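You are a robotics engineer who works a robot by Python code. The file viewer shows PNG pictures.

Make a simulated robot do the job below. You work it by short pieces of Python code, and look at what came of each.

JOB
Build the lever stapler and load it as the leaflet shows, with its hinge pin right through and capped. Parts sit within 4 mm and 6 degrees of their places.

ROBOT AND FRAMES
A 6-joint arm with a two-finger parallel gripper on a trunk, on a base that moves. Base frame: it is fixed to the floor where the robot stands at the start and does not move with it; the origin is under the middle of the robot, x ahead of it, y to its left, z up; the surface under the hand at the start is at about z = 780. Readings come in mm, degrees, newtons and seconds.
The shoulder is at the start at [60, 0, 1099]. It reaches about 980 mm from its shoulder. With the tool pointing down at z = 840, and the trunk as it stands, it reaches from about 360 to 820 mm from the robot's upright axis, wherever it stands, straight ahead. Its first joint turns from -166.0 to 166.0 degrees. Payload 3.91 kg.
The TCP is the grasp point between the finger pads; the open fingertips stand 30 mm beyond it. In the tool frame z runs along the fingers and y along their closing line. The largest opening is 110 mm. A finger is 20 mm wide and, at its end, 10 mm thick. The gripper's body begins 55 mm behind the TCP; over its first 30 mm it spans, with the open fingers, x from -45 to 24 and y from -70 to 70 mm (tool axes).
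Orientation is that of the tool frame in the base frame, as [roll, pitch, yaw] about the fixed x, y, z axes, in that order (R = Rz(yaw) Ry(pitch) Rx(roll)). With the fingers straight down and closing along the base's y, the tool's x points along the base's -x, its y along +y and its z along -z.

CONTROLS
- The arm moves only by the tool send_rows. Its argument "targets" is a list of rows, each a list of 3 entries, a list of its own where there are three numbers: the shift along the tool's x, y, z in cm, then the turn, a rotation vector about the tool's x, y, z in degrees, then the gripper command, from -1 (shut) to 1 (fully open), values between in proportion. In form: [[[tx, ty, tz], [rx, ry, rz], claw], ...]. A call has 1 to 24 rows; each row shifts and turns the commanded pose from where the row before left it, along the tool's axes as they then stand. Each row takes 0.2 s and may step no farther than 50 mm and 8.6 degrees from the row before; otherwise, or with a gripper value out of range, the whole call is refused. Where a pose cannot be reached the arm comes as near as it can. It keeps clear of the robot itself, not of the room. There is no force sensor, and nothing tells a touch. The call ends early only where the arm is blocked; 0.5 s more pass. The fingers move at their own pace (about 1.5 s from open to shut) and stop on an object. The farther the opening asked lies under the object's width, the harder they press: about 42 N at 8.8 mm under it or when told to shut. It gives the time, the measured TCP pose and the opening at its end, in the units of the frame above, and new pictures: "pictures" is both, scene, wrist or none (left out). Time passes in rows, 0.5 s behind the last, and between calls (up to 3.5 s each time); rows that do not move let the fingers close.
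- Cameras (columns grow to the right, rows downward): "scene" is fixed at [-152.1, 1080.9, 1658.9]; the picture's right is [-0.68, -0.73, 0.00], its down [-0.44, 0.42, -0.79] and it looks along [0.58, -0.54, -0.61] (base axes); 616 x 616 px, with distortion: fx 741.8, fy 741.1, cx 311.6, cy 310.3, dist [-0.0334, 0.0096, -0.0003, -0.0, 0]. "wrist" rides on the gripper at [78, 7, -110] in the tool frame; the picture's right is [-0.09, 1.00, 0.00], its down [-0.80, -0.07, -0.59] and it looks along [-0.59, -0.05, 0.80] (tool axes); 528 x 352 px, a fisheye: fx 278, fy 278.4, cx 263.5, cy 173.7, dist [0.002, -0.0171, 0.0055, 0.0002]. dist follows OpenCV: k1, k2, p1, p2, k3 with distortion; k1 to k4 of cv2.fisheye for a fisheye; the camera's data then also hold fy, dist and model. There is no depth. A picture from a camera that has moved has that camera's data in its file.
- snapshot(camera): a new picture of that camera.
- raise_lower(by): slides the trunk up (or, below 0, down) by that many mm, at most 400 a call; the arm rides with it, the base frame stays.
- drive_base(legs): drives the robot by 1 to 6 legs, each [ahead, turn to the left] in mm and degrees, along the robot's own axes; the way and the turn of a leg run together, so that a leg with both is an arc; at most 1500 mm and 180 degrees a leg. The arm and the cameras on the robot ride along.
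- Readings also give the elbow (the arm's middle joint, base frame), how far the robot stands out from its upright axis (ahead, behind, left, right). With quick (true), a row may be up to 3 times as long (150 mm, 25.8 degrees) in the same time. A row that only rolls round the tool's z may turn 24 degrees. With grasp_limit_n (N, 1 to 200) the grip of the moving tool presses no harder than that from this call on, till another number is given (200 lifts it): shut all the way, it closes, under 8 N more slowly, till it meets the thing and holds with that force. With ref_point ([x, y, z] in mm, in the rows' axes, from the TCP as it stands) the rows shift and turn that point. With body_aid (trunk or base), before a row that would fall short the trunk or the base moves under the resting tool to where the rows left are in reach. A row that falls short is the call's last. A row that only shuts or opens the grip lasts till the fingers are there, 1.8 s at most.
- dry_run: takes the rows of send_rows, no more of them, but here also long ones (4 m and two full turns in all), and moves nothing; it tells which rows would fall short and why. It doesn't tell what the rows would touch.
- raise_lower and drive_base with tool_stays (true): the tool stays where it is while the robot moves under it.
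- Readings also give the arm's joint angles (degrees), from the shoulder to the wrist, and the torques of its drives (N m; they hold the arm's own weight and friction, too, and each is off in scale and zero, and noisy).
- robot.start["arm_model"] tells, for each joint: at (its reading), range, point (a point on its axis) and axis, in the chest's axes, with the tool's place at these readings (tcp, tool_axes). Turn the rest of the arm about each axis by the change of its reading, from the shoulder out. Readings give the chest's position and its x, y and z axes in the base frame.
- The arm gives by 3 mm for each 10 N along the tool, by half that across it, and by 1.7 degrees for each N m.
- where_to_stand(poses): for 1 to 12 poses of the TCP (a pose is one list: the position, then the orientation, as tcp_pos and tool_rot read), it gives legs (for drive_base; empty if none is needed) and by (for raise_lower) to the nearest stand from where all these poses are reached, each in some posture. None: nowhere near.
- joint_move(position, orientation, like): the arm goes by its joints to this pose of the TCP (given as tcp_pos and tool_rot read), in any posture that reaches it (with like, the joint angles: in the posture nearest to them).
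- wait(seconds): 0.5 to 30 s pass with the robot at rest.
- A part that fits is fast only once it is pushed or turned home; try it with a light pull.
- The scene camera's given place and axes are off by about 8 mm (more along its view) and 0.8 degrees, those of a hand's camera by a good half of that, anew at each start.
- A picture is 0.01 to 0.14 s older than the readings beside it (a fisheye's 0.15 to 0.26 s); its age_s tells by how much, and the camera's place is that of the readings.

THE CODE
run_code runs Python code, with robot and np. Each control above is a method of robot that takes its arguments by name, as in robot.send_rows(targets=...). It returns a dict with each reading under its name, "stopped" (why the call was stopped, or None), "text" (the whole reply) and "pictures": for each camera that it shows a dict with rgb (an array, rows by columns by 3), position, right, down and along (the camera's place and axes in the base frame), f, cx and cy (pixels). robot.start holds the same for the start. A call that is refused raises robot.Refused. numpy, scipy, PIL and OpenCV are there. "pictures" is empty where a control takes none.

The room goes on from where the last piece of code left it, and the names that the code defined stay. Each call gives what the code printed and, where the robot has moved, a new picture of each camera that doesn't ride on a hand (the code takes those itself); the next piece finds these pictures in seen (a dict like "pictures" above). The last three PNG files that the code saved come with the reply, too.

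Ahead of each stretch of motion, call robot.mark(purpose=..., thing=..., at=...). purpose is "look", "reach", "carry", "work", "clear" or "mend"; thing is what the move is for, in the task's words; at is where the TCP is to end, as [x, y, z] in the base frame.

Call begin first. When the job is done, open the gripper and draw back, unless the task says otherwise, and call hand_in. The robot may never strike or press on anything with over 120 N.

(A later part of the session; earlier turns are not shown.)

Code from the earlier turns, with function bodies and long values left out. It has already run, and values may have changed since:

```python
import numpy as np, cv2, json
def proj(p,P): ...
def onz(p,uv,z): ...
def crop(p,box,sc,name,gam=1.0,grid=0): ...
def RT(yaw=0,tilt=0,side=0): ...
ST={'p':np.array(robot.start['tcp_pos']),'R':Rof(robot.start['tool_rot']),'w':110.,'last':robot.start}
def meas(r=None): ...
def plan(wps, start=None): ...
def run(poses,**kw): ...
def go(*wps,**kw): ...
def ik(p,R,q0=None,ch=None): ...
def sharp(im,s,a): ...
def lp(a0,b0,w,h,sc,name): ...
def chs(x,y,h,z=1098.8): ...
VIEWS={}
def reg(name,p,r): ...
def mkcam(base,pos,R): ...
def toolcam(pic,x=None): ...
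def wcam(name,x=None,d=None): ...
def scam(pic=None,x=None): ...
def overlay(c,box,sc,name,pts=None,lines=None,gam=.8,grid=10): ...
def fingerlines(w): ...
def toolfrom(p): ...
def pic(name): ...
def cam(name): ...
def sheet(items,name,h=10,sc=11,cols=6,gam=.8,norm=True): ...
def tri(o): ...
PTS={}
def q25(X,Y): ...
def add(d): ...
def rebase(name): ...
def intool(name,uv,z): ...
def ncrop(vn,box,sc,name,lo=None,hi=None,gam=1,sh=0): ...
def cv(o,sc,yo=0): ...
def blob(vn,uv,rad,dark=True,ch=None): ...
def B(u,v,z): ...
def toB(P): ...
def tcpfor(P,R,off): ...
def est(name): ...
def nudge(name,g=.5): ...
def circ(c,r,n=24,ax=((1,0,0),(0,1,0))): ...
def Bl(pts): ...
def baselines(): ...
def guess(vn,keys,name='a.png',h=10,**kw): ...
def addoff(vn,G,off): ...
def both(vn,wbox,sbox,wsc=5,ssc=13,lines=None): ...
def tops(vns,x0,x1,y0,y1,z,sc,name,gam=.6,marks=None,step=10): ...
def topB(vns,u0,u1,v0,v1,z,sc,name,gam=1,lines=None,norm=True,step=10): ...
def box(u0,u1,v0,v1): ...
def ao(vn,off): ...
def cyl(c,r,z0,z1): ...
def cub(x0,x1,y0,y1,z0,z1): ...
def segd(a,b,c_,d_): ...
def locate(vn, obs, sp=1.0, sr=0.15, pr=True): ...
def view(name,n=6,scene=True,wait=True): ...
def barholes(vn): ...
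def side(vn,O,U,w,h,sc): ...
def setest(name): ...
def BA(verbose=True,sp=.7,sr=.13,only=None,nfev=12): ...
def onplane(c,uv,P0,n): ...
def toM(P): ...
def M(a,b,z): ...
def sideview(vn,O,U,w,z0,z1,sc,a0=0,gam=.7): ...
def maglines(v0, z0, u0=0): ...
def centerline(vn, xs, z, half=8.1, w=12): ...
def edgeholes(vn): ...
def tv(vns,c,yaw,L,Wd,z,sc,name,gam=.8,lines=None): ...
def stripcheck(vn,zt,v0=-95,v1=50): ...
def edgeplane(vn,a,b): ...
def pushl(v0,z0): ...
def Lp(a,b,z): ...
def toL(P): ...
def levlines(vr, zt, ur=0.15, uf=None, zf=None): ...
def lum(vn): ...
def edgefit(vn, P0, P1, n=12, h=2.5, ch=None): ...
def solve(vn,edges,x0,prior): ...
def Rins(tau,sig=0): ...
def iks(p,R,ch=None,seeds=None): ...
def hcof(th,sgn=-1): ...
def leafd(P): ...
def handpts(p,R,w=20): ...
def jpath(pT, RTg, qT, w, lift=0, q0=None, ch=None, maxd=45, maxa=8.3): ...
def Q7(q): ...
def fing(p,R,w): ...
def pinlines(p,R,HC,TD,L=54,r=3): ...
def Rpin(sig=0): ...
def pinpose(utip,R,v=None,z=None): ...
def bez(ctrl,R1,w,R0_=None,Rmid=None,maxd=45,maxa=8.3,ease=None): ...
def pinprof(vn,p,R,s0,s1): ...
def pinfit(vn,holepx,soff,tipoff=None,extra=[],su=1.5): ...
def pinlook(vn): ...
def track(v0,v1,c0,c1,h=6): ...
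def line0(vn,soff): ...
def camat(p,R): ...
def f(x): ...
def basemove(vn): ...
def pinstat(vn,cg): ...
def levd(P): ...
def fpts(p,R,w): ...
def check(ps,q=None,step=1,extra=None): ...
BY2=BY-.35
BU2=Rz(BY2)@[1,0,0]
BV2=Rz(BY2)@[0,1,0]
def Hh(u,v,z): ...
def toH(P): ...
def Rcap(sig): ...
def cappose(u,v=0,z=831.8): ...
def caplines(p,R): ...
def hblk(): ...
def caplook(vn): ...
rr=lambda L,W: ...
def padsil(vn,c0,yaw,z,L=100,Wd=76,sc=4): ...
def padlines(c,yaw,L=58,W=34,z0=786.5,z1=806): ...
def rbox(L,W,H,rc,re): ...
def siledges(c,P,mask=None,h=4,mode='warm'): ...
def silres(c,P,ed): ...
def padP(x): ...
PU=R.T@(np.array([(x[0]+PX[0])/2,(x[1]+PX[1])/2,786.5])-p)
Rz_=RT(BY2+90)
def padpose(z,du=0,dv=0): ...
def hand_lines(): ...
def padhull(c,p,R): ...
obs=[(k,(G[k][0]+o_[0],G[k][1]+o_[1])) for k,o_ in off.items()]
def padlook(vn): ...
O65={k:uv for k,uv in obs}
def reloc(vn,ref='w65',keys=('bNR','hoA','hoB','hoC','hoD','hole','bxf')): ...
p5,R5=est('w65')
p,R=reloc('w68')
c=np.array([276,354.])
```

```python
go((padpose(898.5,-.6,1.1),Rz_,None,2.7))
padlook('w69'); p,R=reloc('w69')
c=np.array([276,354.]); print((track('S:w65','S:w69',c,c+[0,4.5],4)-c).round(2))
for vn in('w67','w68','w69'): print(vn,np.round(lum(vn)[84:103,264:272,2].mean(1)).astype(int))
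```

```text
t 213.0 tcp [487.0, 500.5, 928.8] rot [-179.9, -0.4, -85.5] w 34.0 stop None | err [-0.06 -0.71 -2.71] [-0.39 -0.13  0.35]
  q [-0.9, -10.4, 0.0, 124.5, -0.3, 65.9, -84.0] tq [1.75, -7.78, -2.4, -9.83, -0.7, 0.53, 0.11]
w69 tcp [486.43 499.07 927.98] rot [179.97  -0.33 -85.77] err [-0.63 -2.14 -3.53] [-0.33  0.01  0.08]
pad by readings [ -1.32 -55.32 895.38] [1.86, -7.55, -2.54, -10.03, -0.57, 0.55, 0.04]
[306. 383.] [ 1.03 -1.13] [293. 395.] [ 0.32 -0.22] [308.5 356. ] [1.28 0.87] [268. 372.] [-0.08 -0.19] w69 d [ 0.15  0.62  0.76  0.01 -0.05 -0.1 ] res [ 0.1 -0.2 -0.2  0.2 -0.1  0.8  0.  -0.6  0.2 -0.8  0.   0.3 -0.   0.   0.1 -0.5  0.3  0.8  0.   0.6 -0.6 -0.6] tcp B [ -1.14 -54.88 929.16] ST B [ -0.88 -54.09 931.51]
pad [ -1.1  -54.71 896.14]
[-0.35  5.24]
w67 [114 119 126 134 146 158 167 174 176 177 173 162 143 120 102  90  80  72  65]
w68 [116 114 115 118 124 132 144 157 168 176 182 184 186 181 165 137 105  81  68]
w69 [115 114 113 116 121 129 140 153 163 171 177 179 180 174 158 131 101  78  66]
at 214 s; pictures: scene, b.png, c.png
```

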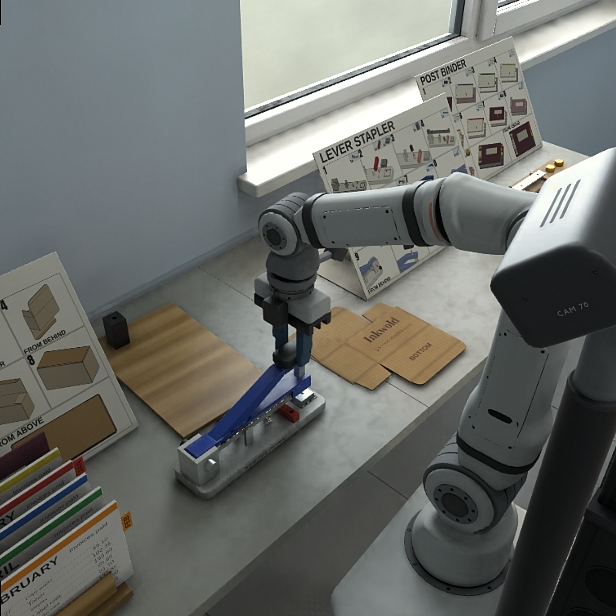

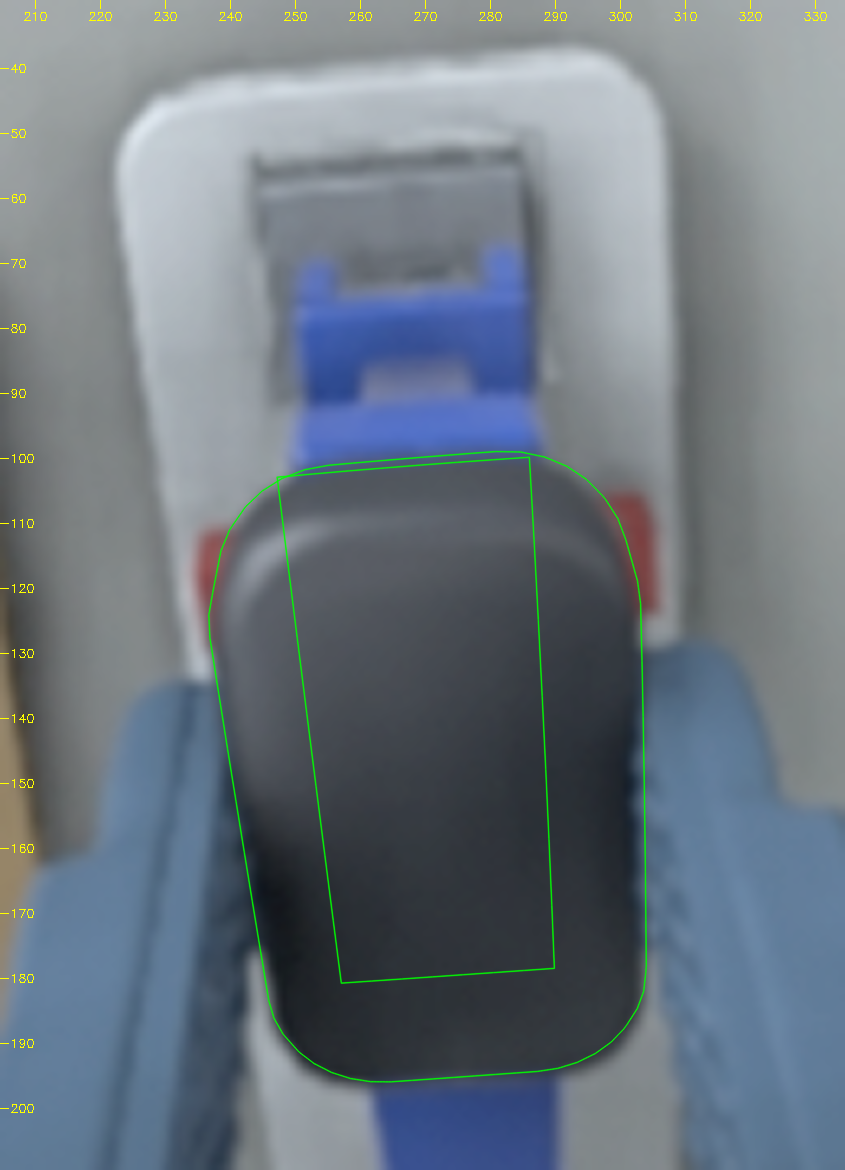

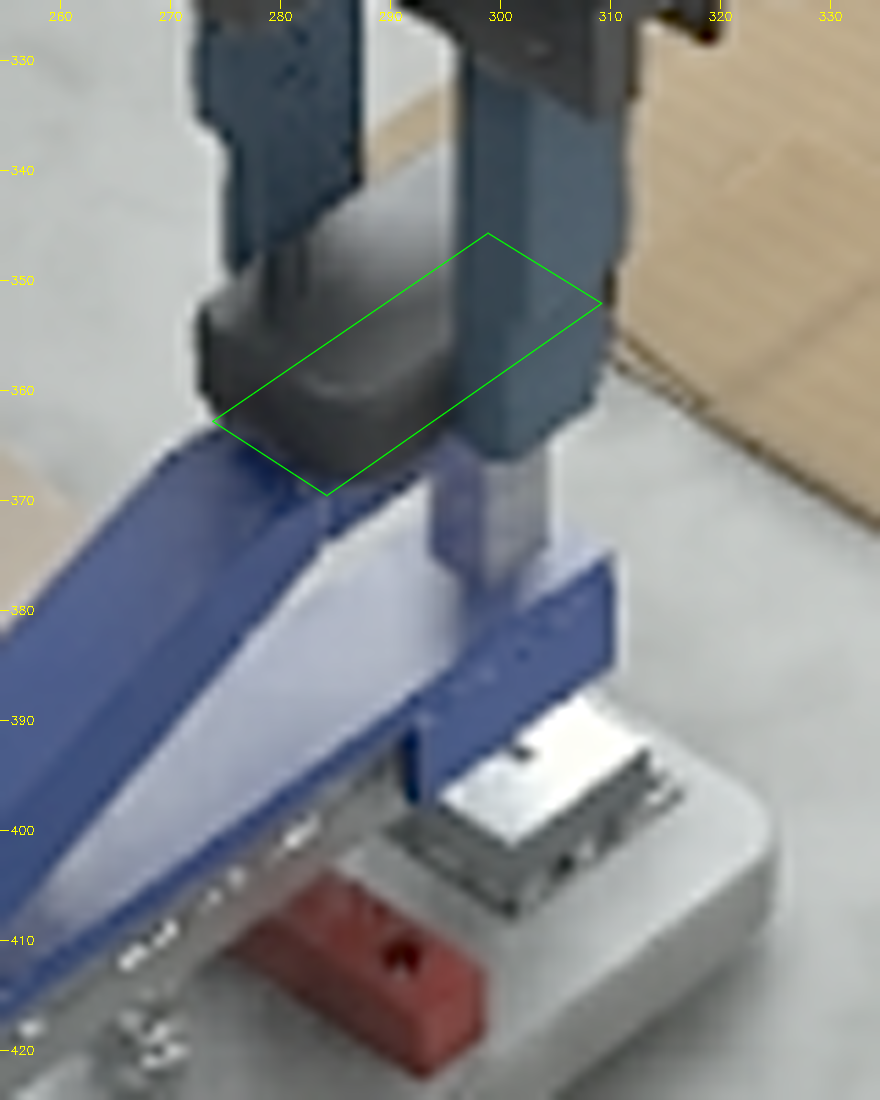

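```python
go((padpose(895,-.4,.8),Rz_,None,3.6))
robot.mark(purpose='clear',thing='pad',at=[float(t) for t in padpose(927)])
go((None,None,50))
ps0=plan([(padpose(927,-.4,.8),None,50,16)])
Rk=RT(BY2); pk=Hh(34.5,-.8,855)
sv=ST['p'].copy(); ST['p']=ps0[-1][0]
ps=bez([ST['p']+[10,30,25],pk+[0,-25,95],pk+[0,0,30]],Rk,32,maxd=36,ease=lambda s:np.clip(s/.9,0,1)); ST['p']=sv
ps=[(p,R,50 if i<2 else 32) for i,(p,R,w) in enumerate(ps)]
check(ps)
run(ps0)
robot.mark(purpose='reach',thing='cap',at=[float(t) for t in pk])
run(ps)
view('w70')
crop(pic('w70'),(0,0,528,352),2.5,'a.png',.8,20)
p,R=est('w70'); print(toH(p))
overlay(cam('w70'),(205,20,335,170),8,'b.png',lines=hblk()+[circ(Hh(33.7,-.8,832),7,ax=(BV2,(0,0,1)))],gam=.7)
ncrop('S:w70',(165,325,335,505),7,'c.png',gam=.8,sh=.4)
```

```text
t 214.1 tcp [487.0, 499.4, 928.9] rot [-179.9, 0.0, -85.8] w 34.0 stop None | err [-0.29 -1.53  0.89] [ 0.01 -0.1   0.05]
  q [-0.7, -10.3, 0.0, 124.7, 0.1, 65.6, -84.4] tq [1.24, -6.35, -2.56, -8.83, -0.34, 0.76, 0.08]
t 214.9 tcp [487.2, 500.4, 928.1] rot [-179.9, -0.1, -85.8] w 49.9 stop None | err [-0.09 -0.53  0.09] [-0.09 -0.11  0.05]
  q [-0.7, -10.3, 0.0, 124.6, 0.1, 65.8, -84.3] tq [1.01, -5.19, -2.36, -8.86, -0.09, 0.3, 0.08]
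[490. 510. 965.] [ -2. -11. 119.   0.  72. -74.] 0.0 minz 935.0 leaf 242.0 stapler 32.0
[492. 522. 967.] [ -4. -10. 118.   0.  72. -65.] 0.0 minz 937.0 leaf 236.0 stapler 34.0
[494. 538. 968.] [ -7.  -9. 117.   0.  72. -54.] 0.0 minz 938.0 leaf 227.0 stapler 35.0
[497. 555. 967.] [-10.  -8. 117.   0.  72. -44.] 0.0 minz 937.0 leaf 218.0 stapler 34.0
[499. 574. 963.] [-12.  -7. 116.   0.  71. -33.] 0.0 minz 933.0 leaf 209.0 stapler 30.0
[501. 594. 958.] [-15.  -5. 115.   0.  70. -22.] 0.0 minz 928.0 leaf 199.0 stapler 25.0
[503. 614. 951.] [-18.  -4. 115.   0.  69. -12.] 0.0 minz 921.0 leaf 186.0 stapler 25.0
[505. 632. 943.] [-20.  -2. 114.   0.  68.  -1.] 0.0 minz 913.0 leaf 174.0 stapler 26.0
[506. 651. 933.] [-22.  -0. 114.   0.  67.   9.] 0.0 minz 903.0 leaf 162.0 stapler 26.0
[507. 667. 921.] [-24.   2. 113.   0.  65.  19.] 0.0 minz 891.0 leaf 151.0 stapler 18.0
[508. 680. 909.] [-26.   4. 113.   0.  63.  28.] 0.0 minz 879.0 leaf 142.0 stapler 20.0
[509. 695. 885.] [-27.   6. 114.   0.  60.  33.] 0.0 minz 855.0 leaf 128.0 stapler 7.0
t 215.8 tcp [487.0, 499.5, 959.2] rot [-179.9, 0.0, -85.8] w 49.9 stop None | err [-0.29 -1.43 -0.81] [ 0.01 -0.1   0.05]
  q [-0.5, -11.5, 0.0, 120.6, 0.1, 70.9, -84.5] tq [0.65, -5.14, -2.37, -8.59, -0.19, 0.14, 0.13]
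t 218.6 tcp [508.3, 693.7, 884.1] rot [179.9, -0.1, -175.8] w 31.9 stop None | err [-0.34 -1.43 -0.9 ] [0.09 0.11 0.05]
  q [-27.4, 6.0, 0.0, 114.4, 0.1, 59.6, 32.4] tq [1.07, -11.34, -2.61, -8.26, -0.07, 0.2, 0.08]
w70 tcp [507.41 692.45 884.59] rot [ 179.79   -0.09 -175.78] err [-1.23 -2.68 -0.41] [0.21 0.1  0.07]
[ 33.77  -2.71 884.15]
at 219 s; pictures: scene, a.png, b.png, c.png
```

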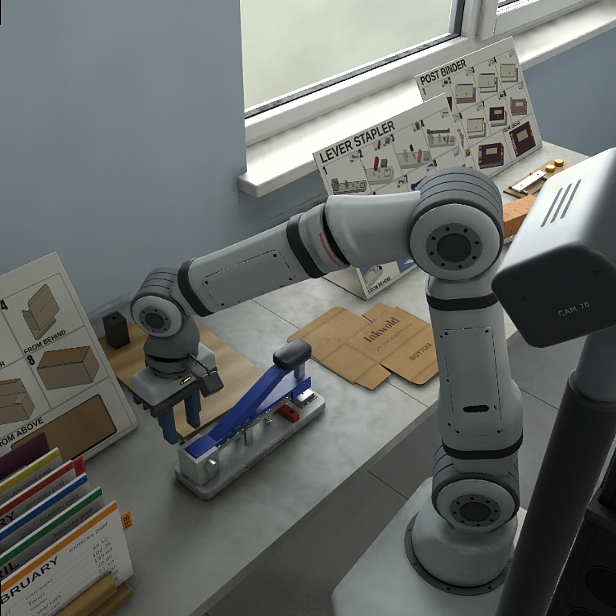

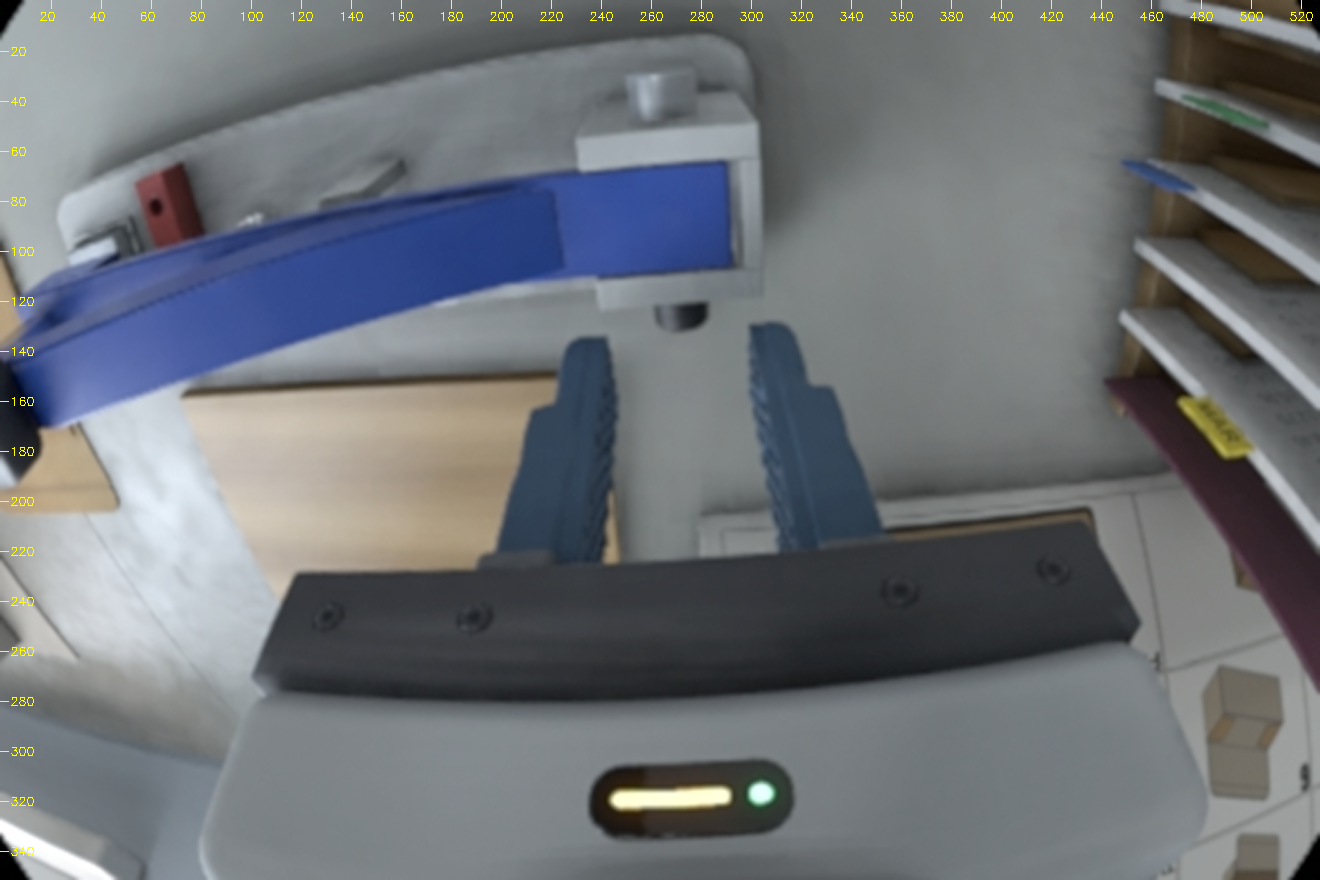

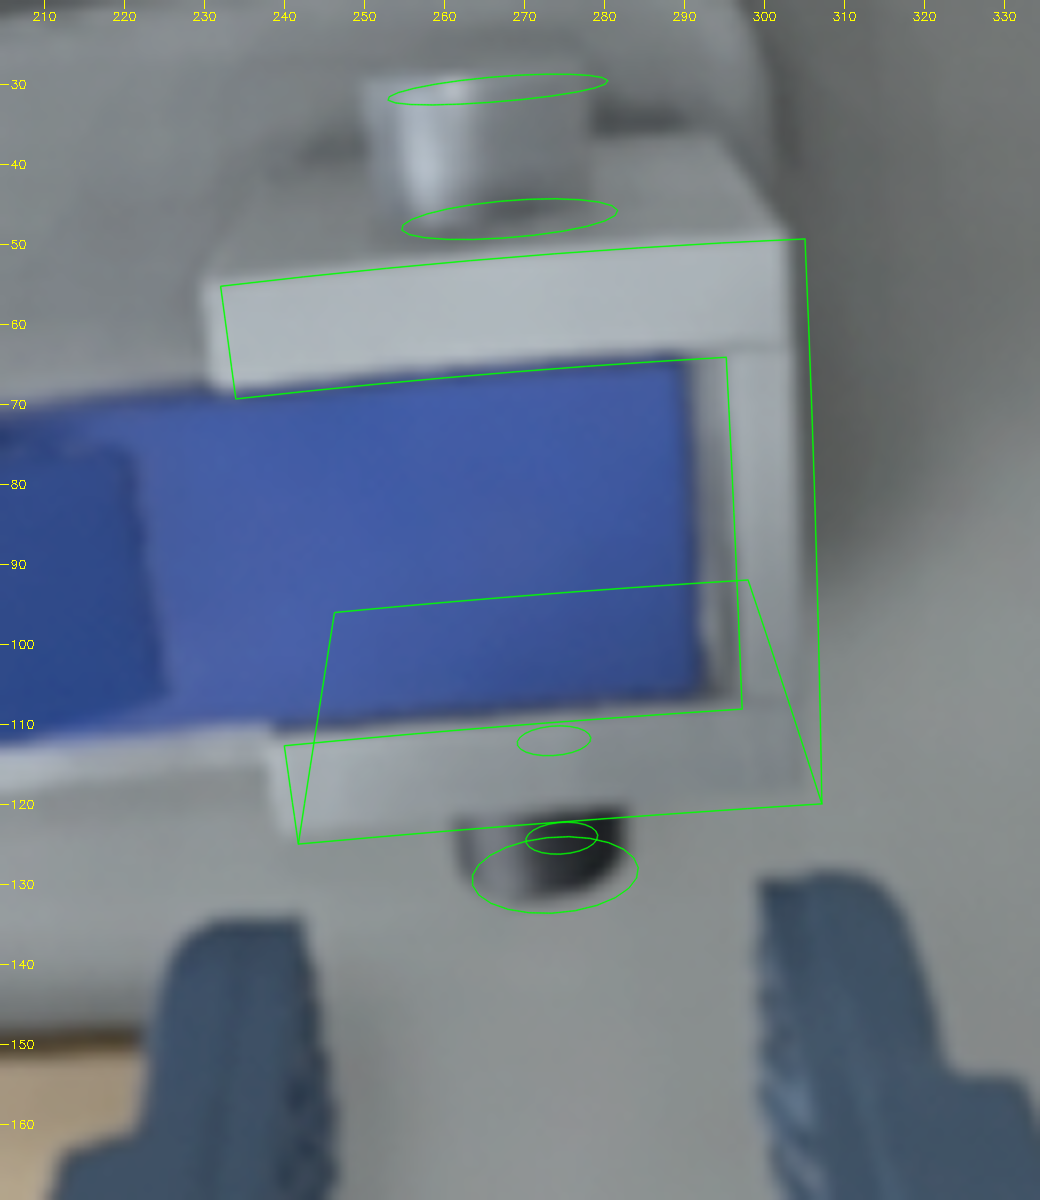

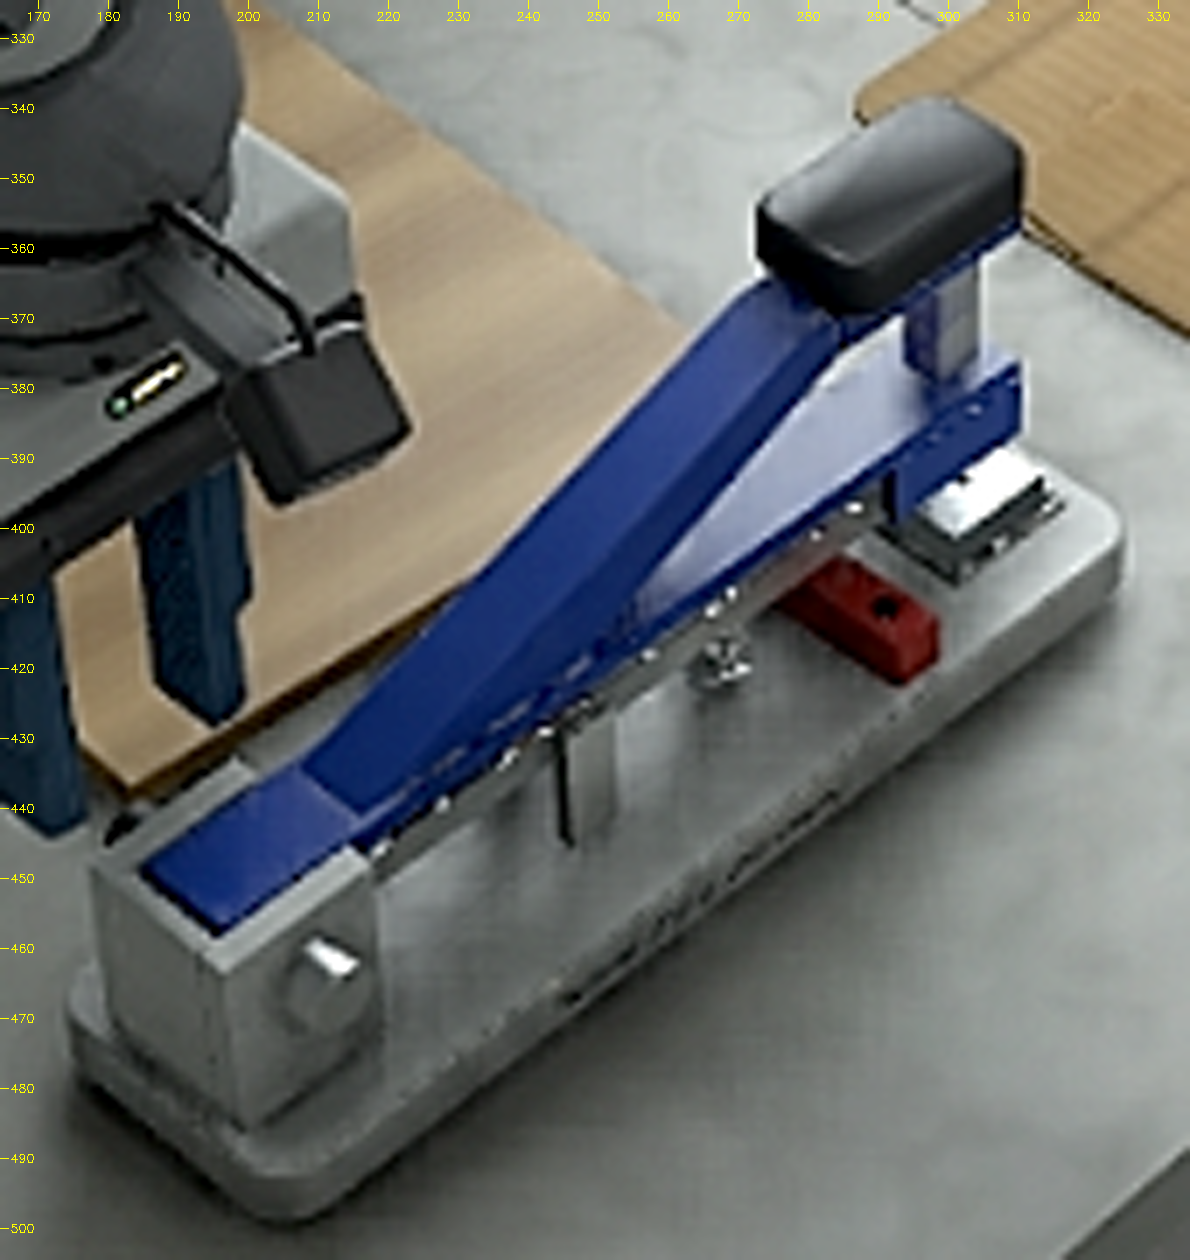

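```python
O70={'kNF':(229.8,54.5),'kNR':(302.8,48.3),'kFR':(305,118),'kFF':(239.5,123.3),'kFFi':(237.8,110.7)}
locate('w70',list(O70.items()),sp=1.5); p,R=est('w70'); print(toH(p),toH(ST['p']))
print('cap',toH(onz(cam('w70'),[(261.3,124),(282.8,122.5)],832)))
cv=toH(onz(cam('w70'),[(261.3,124),(282.8,122.5)],832))[:,1].mean()
nudge('w70',1)
pk=Hh(34.3,cv,855)
go((pk+[0,0,10],Rk,26,12),(pk,Rk,26,6),(None,None,0),grasp_limit_n=20)
view('w71')
p,R=est('w71'); print(toH(p),ST['last']['joint torques'])
crop(pic('w71'),(205,30,335,180),8,'a.png',.7,10)
```

```text
w70 d [ 0.47  1.31  1.36  0.01 -0.03  0.03] res [ 0.1 -0.4 -0.3 -0.3 -0.2  0.3  0.3  0.1  0.2  0.4] tcp B [ 35.67 136.91 885.5 ] ST B [ 35.84 137.54 885.  ]
[ 34.33  -1.43 885.5 ] [ 34.5  -0.8 885. ]
cap [[ 30.69  -7.66 832.  ]
 [ 30.81   6.76 832.  ]]
t 221.5 tcp [507.1, 696.1, 853.6] rot [179.9, 0.0, -175.7] w 14.0 stop None | err [-1.32  0.64 -1.4 ] [0.1  0.01 0.15]
  q [-27.5, 8.1, 0.0, 117.2, 0.2, 54.7, 32.4] tq [0.76, -11.85, -2.57, -7.95, -0.13, 0.14, 0.1]
w71 tcp [507.08 693.98 853.67] rot [ 179.75   -0.1  -175.73] err [-1.33 -1.48 -1.33] [0.24 0.12 0.12]
[ 32.95  -0.77 853.58] [0.74, -12.26, -2.4, -7.95, -0.13, 0.27, 0.13]
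at 222 s; pictures: scene, a.png
```

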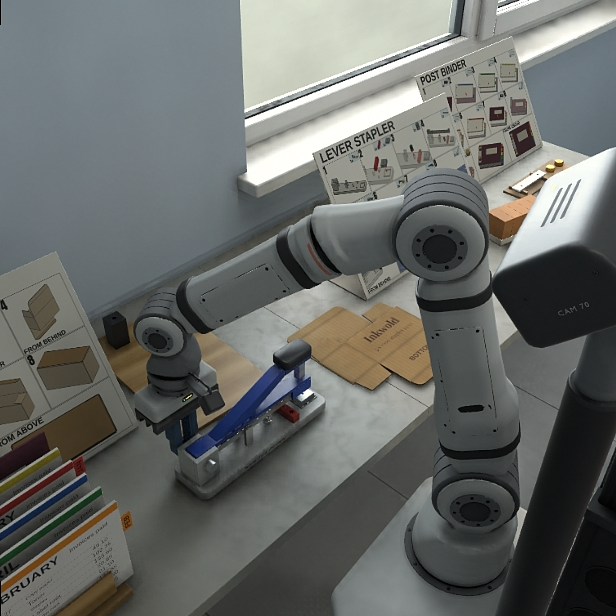

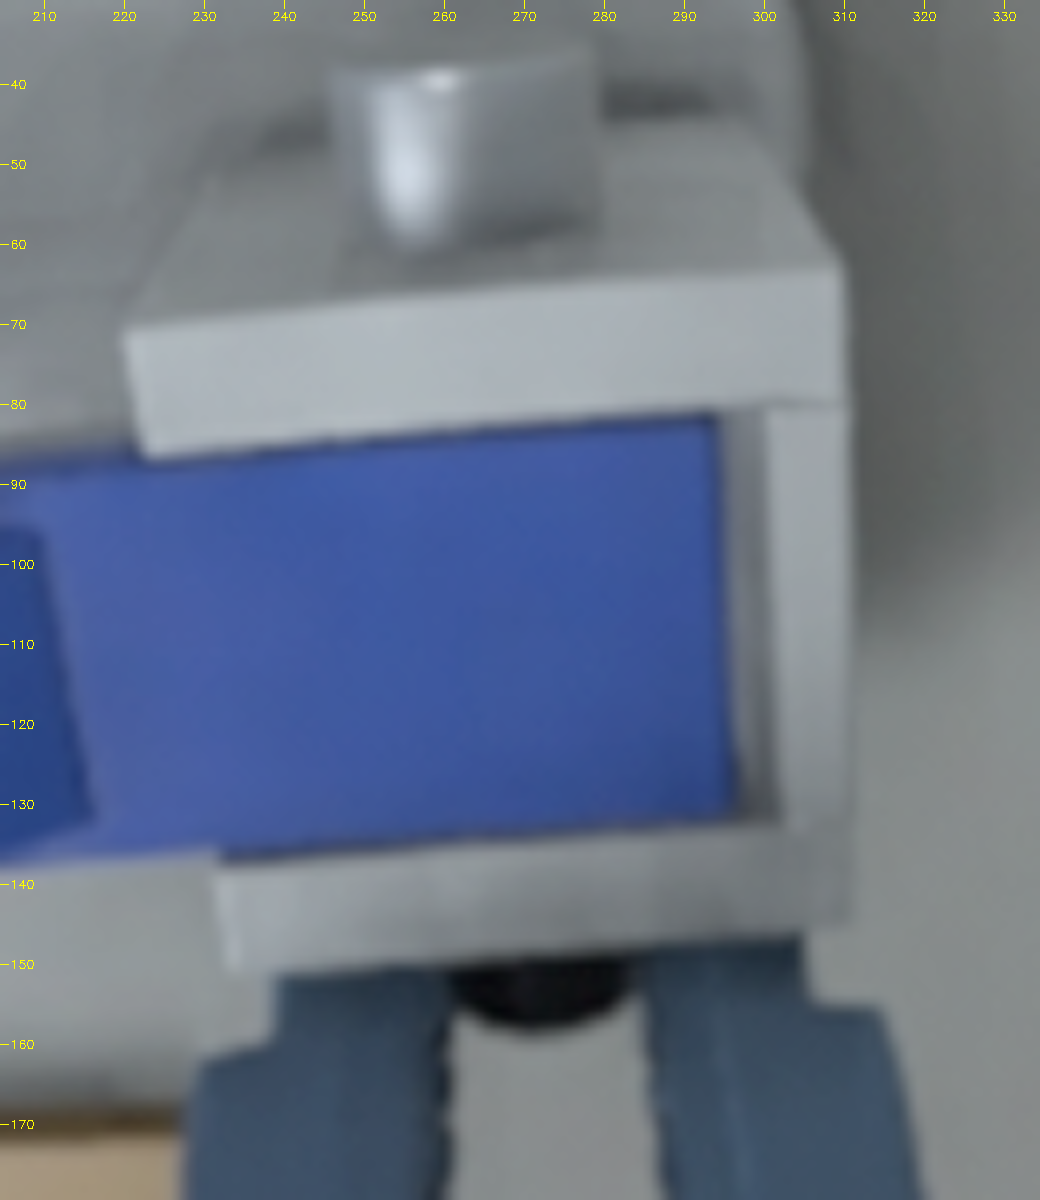

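```python
robot.mark(purpose='work',thing='cap',at=[float(t) for t in pk+BU2*3])
go((pk+BU2*3.5,Rk,None,1.8))
view('w72')
p,R=est('w72'); print(toH(p),ST['last']['joint torques'])
crop(pic('w72'),(205,30,335,180),8,'a.png',.7,10)
for c in[(230,72),(300,66),(234,138),(258,41),(272,157)]:
    c=np.array(c,float); print(c,(track('w71','w72',c,c,5)-c).round(2))
for c in[(197,461),(211.5,462),(205,494)]:
    c=np.array(c,float); print('scene',c,(track('S:w71','S:w72',c,c,4)-c).round(2))
```

```text
t 222.7 tcp [509.7, 695.3, 852.1] rot [179.9, -0.5, -175.7] w 14.0 stop None | err [-2.21 -0.42 -2.9 ] [0.06 0.51 0.15]
  q [-27.3, 8.5, 0.0, 116.6, 0.3, 55.2, 32.0] tq [1.81, -12.54, -2.38, -10.72, -0.56, -0.92, 0.09]
w72 tcp [509.32 694.67 853.8 ] rot [ 179.84   -0.46 -175.64] err [-2.59 -1.04 -1.2 ] [0.13 0.47 0.21]
[ 35.35  -1.   852.95] [1.69, -12.83, -2.51, -10.46, -0.52, -0.91, 0.12]
[230.  72.] [ 1.52 -1.85]
[300.  66.] [-0.14 -1.12]
[234. 138.] [-0.24 -1.55]
[258.  41.] [-0.04 -0.22]
[272. 157.] [-0.05 -0.01]
scene [197. 461.] [-0.76 -0.5 ]
scene [211.5 462. ] [-1.02 -0.87]
scene [205. 494.] [-0.63 -0.58]
at 223 s; pictures: scene, a.png
```

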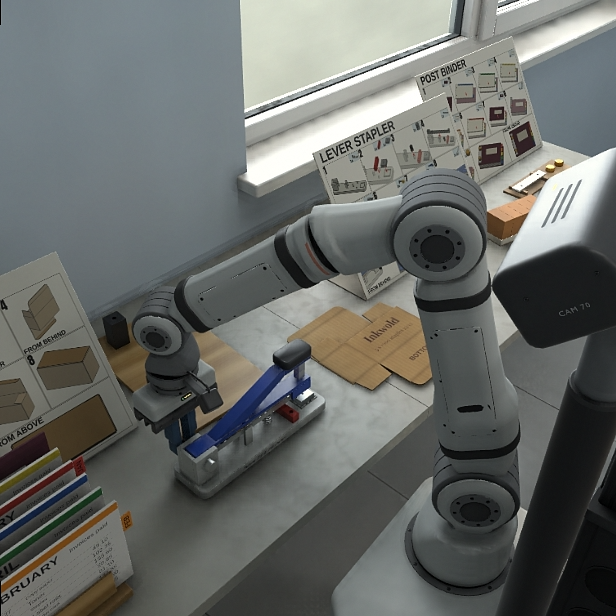

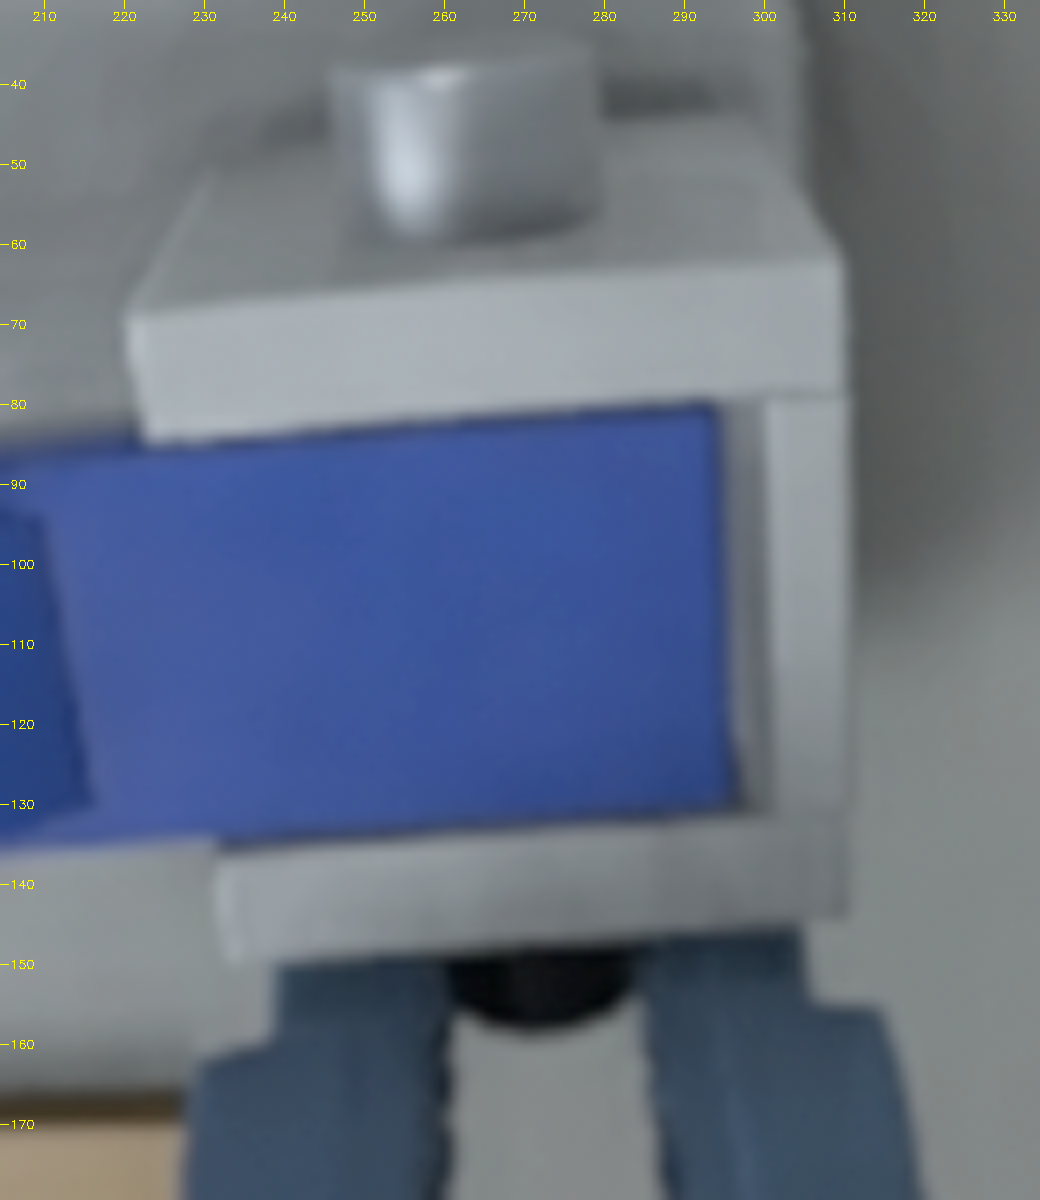

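```python
end=np.array([505,625,1000.])
robot.mark(purpose='clear',thing='cap',at=end.tolist())
r=go((pk+BU2*2.6,Rk,None,2))
r=go((None,None,32))
print(r['opening'] if 'opening' in r else r['text'])
p0=pk+BU2*2.6
ps=plan([(p0+BU2*1.5+np.array([0,0,25.]),Rk,32),(p0+BU2*3+np.array([0,0,65.]),Rk,32)])
check(ps)
```

```text
t 223.6 tcp [509.7, 695.2, 851.9] rot [180.0, -0.3, -175.7] w 14.0 stop None | err [-1.31 -0.45 -3.1 ] [-0.02  0.3   0.15]
  q [-27.3, 8.5, 0.0, 116.7, 0.3, 55.1, 32.0] tq [2.16, -12.57, -2.4, -9.03, -0.42, -0.53, 0.04]
t 224.4 tcp [510.6, 694.9, 854.0] rot [-179.8, -0.1, -175.7] w 31.5 stop None | err [-0.41 -0.75 -1.  ] [-0.21  0.08  0.15]
  q [-27.5, 8.5, 0.0, 116.6, -0.3, 55.1, 32.6] tq [0.42, -12.43, -2.31, -7.74, -0.19, 0.2, 0.16]
t: 224.4
tcp_pos: [510.6, 694.9, 854.0]
tool_rot: [-179.8, -0.1, -175.7]
gripper_width: 31.5
joint angles: [-27.5, 8.5, 0.0, 116.6, -0.3, 55.1, 32.6]
joint torques: [0.42, -12.43, -2.31, -7.74, -0.19, 0.2, 0.16]
elbow: [250.6, 503.8, 1240.2]
joints allow a turn about the tool's z of: [140.0, -200.0]
trunk travel left (down, up): [-274.0, 336.0]
robot x, y, heading: [113.4, 432.9, 9.4]
stands out: [491.0, 260.0, 263.0, 263.0]
chest position: [113.8, 435.1, 850.5]
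chest axes: [[0.987, 0.161, -0.0001], [-0.161, 0.987, 0.0], [0.0001, 0.0001, 1.0]]
[513. 696. 880.] [-27.   7. 114.   0.  59.  32.] 0.0 minz 850.0 leaf 122.0 stapler 2.0
[514. 696. 920.] [-27.   5. 110.   0.  65.  32.] 0.0 minz 890.0 leaf 140.0 stapler 33.0
at 224 s; pictures: scene
```

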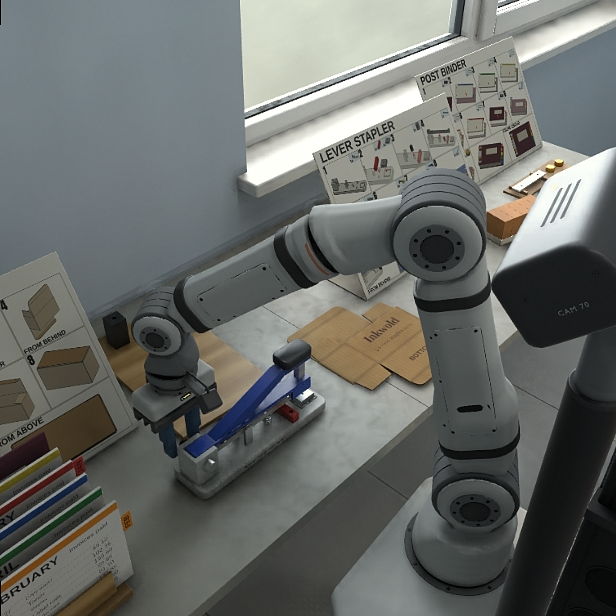

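```python
p1=p0+BU2*1.5+np.array([0,0,25.]); p2=p0+BU2*3+np.array([0,0,65.])
p3=p2+np.array([-1,-12,40.]); p4=np.array([509,655,992.]); p5=np.array([505,625,1010.])
ps=plan([(p1,Rk,32),(p2,Rk,32),(p3,Rk,70),(p4,Rk,110),(p5,Rk,110)])
check(ps)
r=run(ps)
view('w73'); 
ncrop('S:w73',(165,325,335,505),6,'c.png')
```

```text
[513. 696. 880.] [-27.   7. 114.   0.  59.  32.] 0.0 minz 850.0 leaf 122.0 stapler 2.0
[514. 696. 920.] [-27.   5. 110.   0.  65.  32.] 0.0 minz 890.0 leaf 140.0 stapler 33.0
[513. 684. 960.] [-26.   2. 107.   0.  71.  31.] 0.0 minz 930.0 leaf 162.0 stapler 51.0
[509. 655. 992.] [-23.  -1. 106.   0.  76.  28.] 0.0 minz 962.0 leaf 184.0 stapler 60.0
[ 505.  625. 1010.] [-19.  -4. 106.   0.  78.  24.] 0.0 minz 980.0 leaf 197.0 stapler 77.0
t 225.9 tcp [505.8, 625.6, 1008.0] rot [179.8, 0.0, -175.8] w 110.2 stop None | err [ 0.8  0.6 -2. ] [0.2  0.01 0.05]
  q [-19.1, -4.3, 0.0, 106.1, 0.2, 78.1, 24.1] tq [0.83, -8.29, -2.6, -8.97, -0.12, 0.21, 0.15]
w73 tcp [ 505.66  623.53 1007.63] rot [ 179.88   -0.07 -175.95] err [ 0.66 -1.47 -2.37] [ 0.11  0.08 -0.1 ]
at 226 s; pictures: scene, c.png
```

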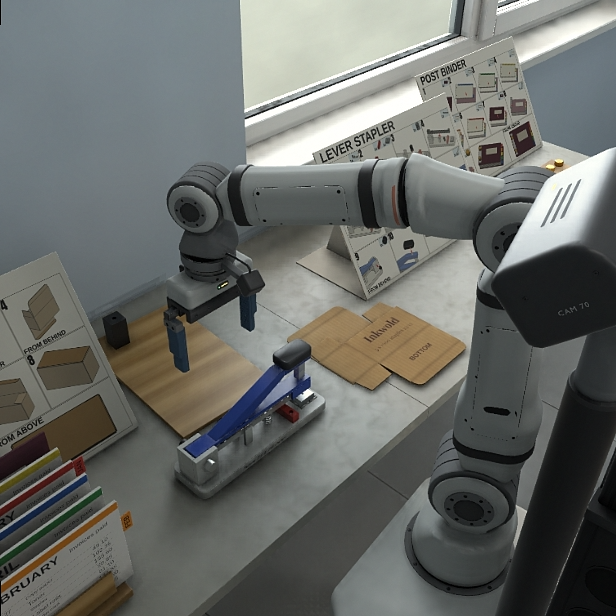

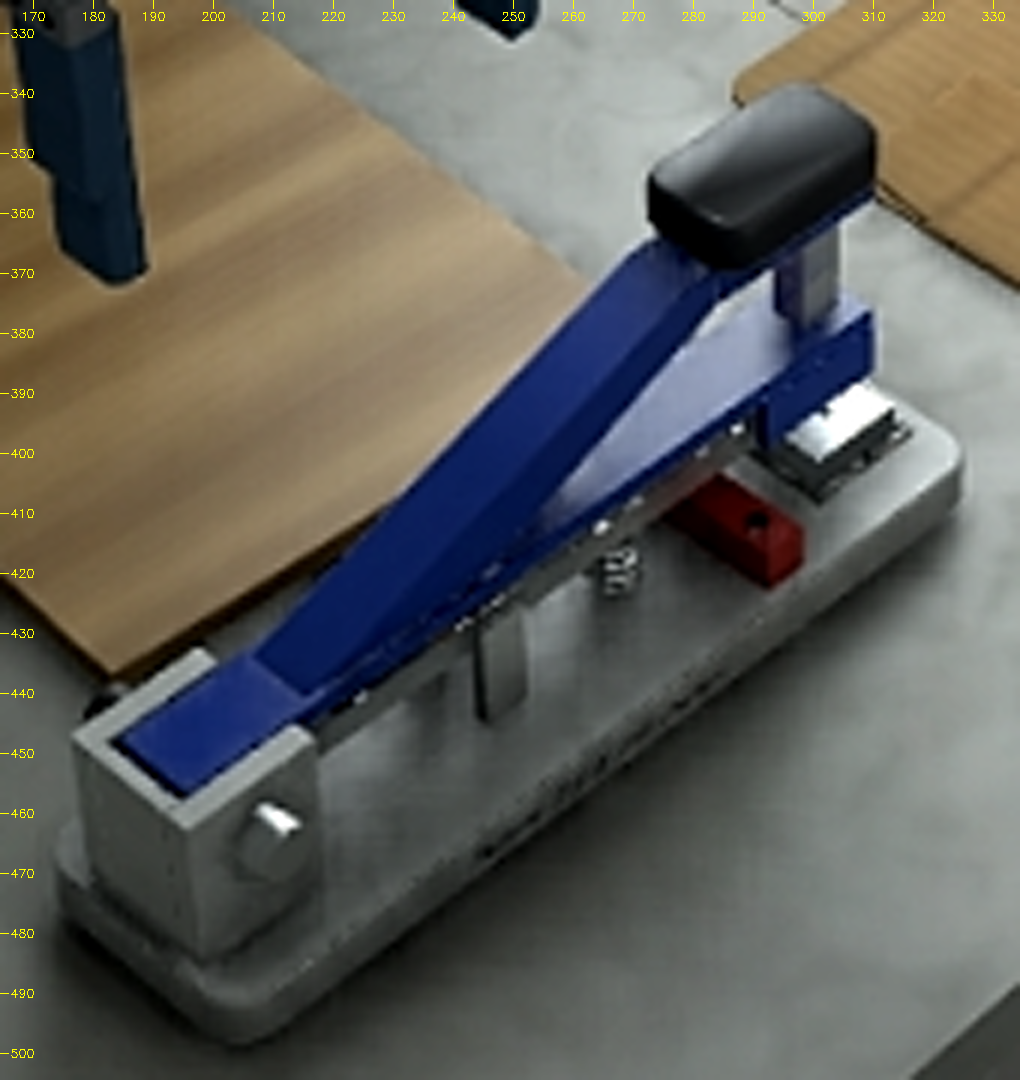

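```python
from PIL import Image
r=robot.snapshot(camera='wrist')
im=r['pictures']['wrist']['rgb']
Image.fromarray(np.asarray(im).astype(np.uint8)).resize((1584,1056),Image.LANCZOS).save('wfinal.png')
```

```text
at 226 s; pictures: wfinal.png
```

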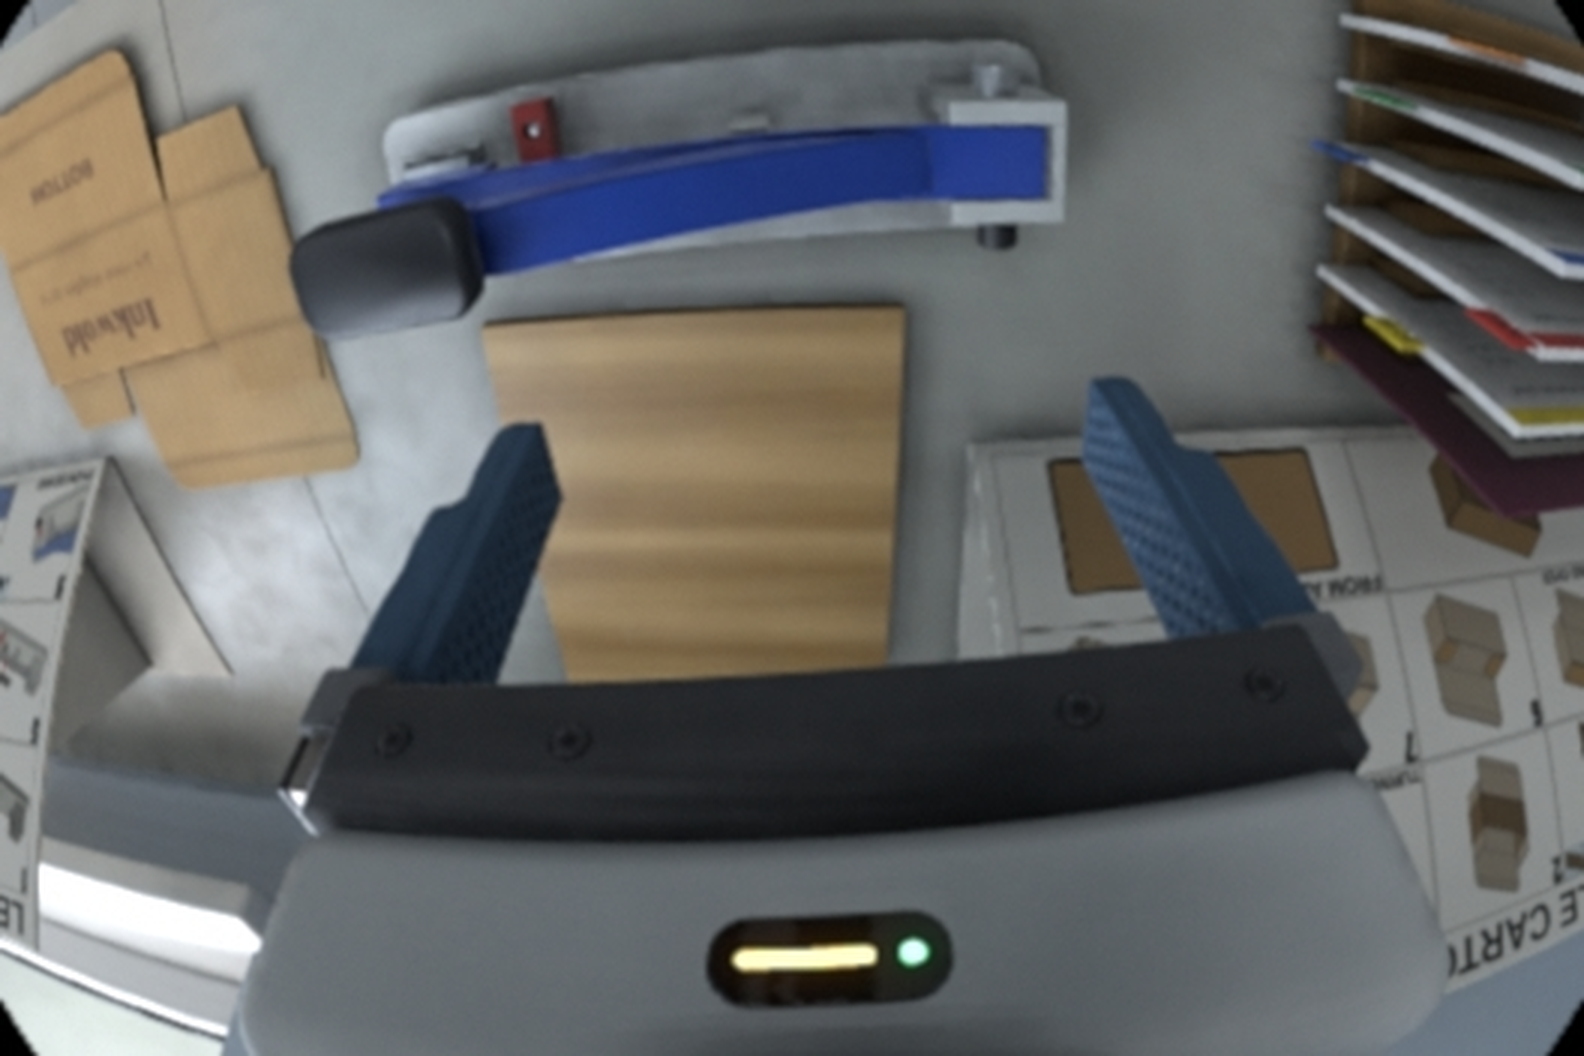

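Request:
hand_in()

```text
Handed in.
```

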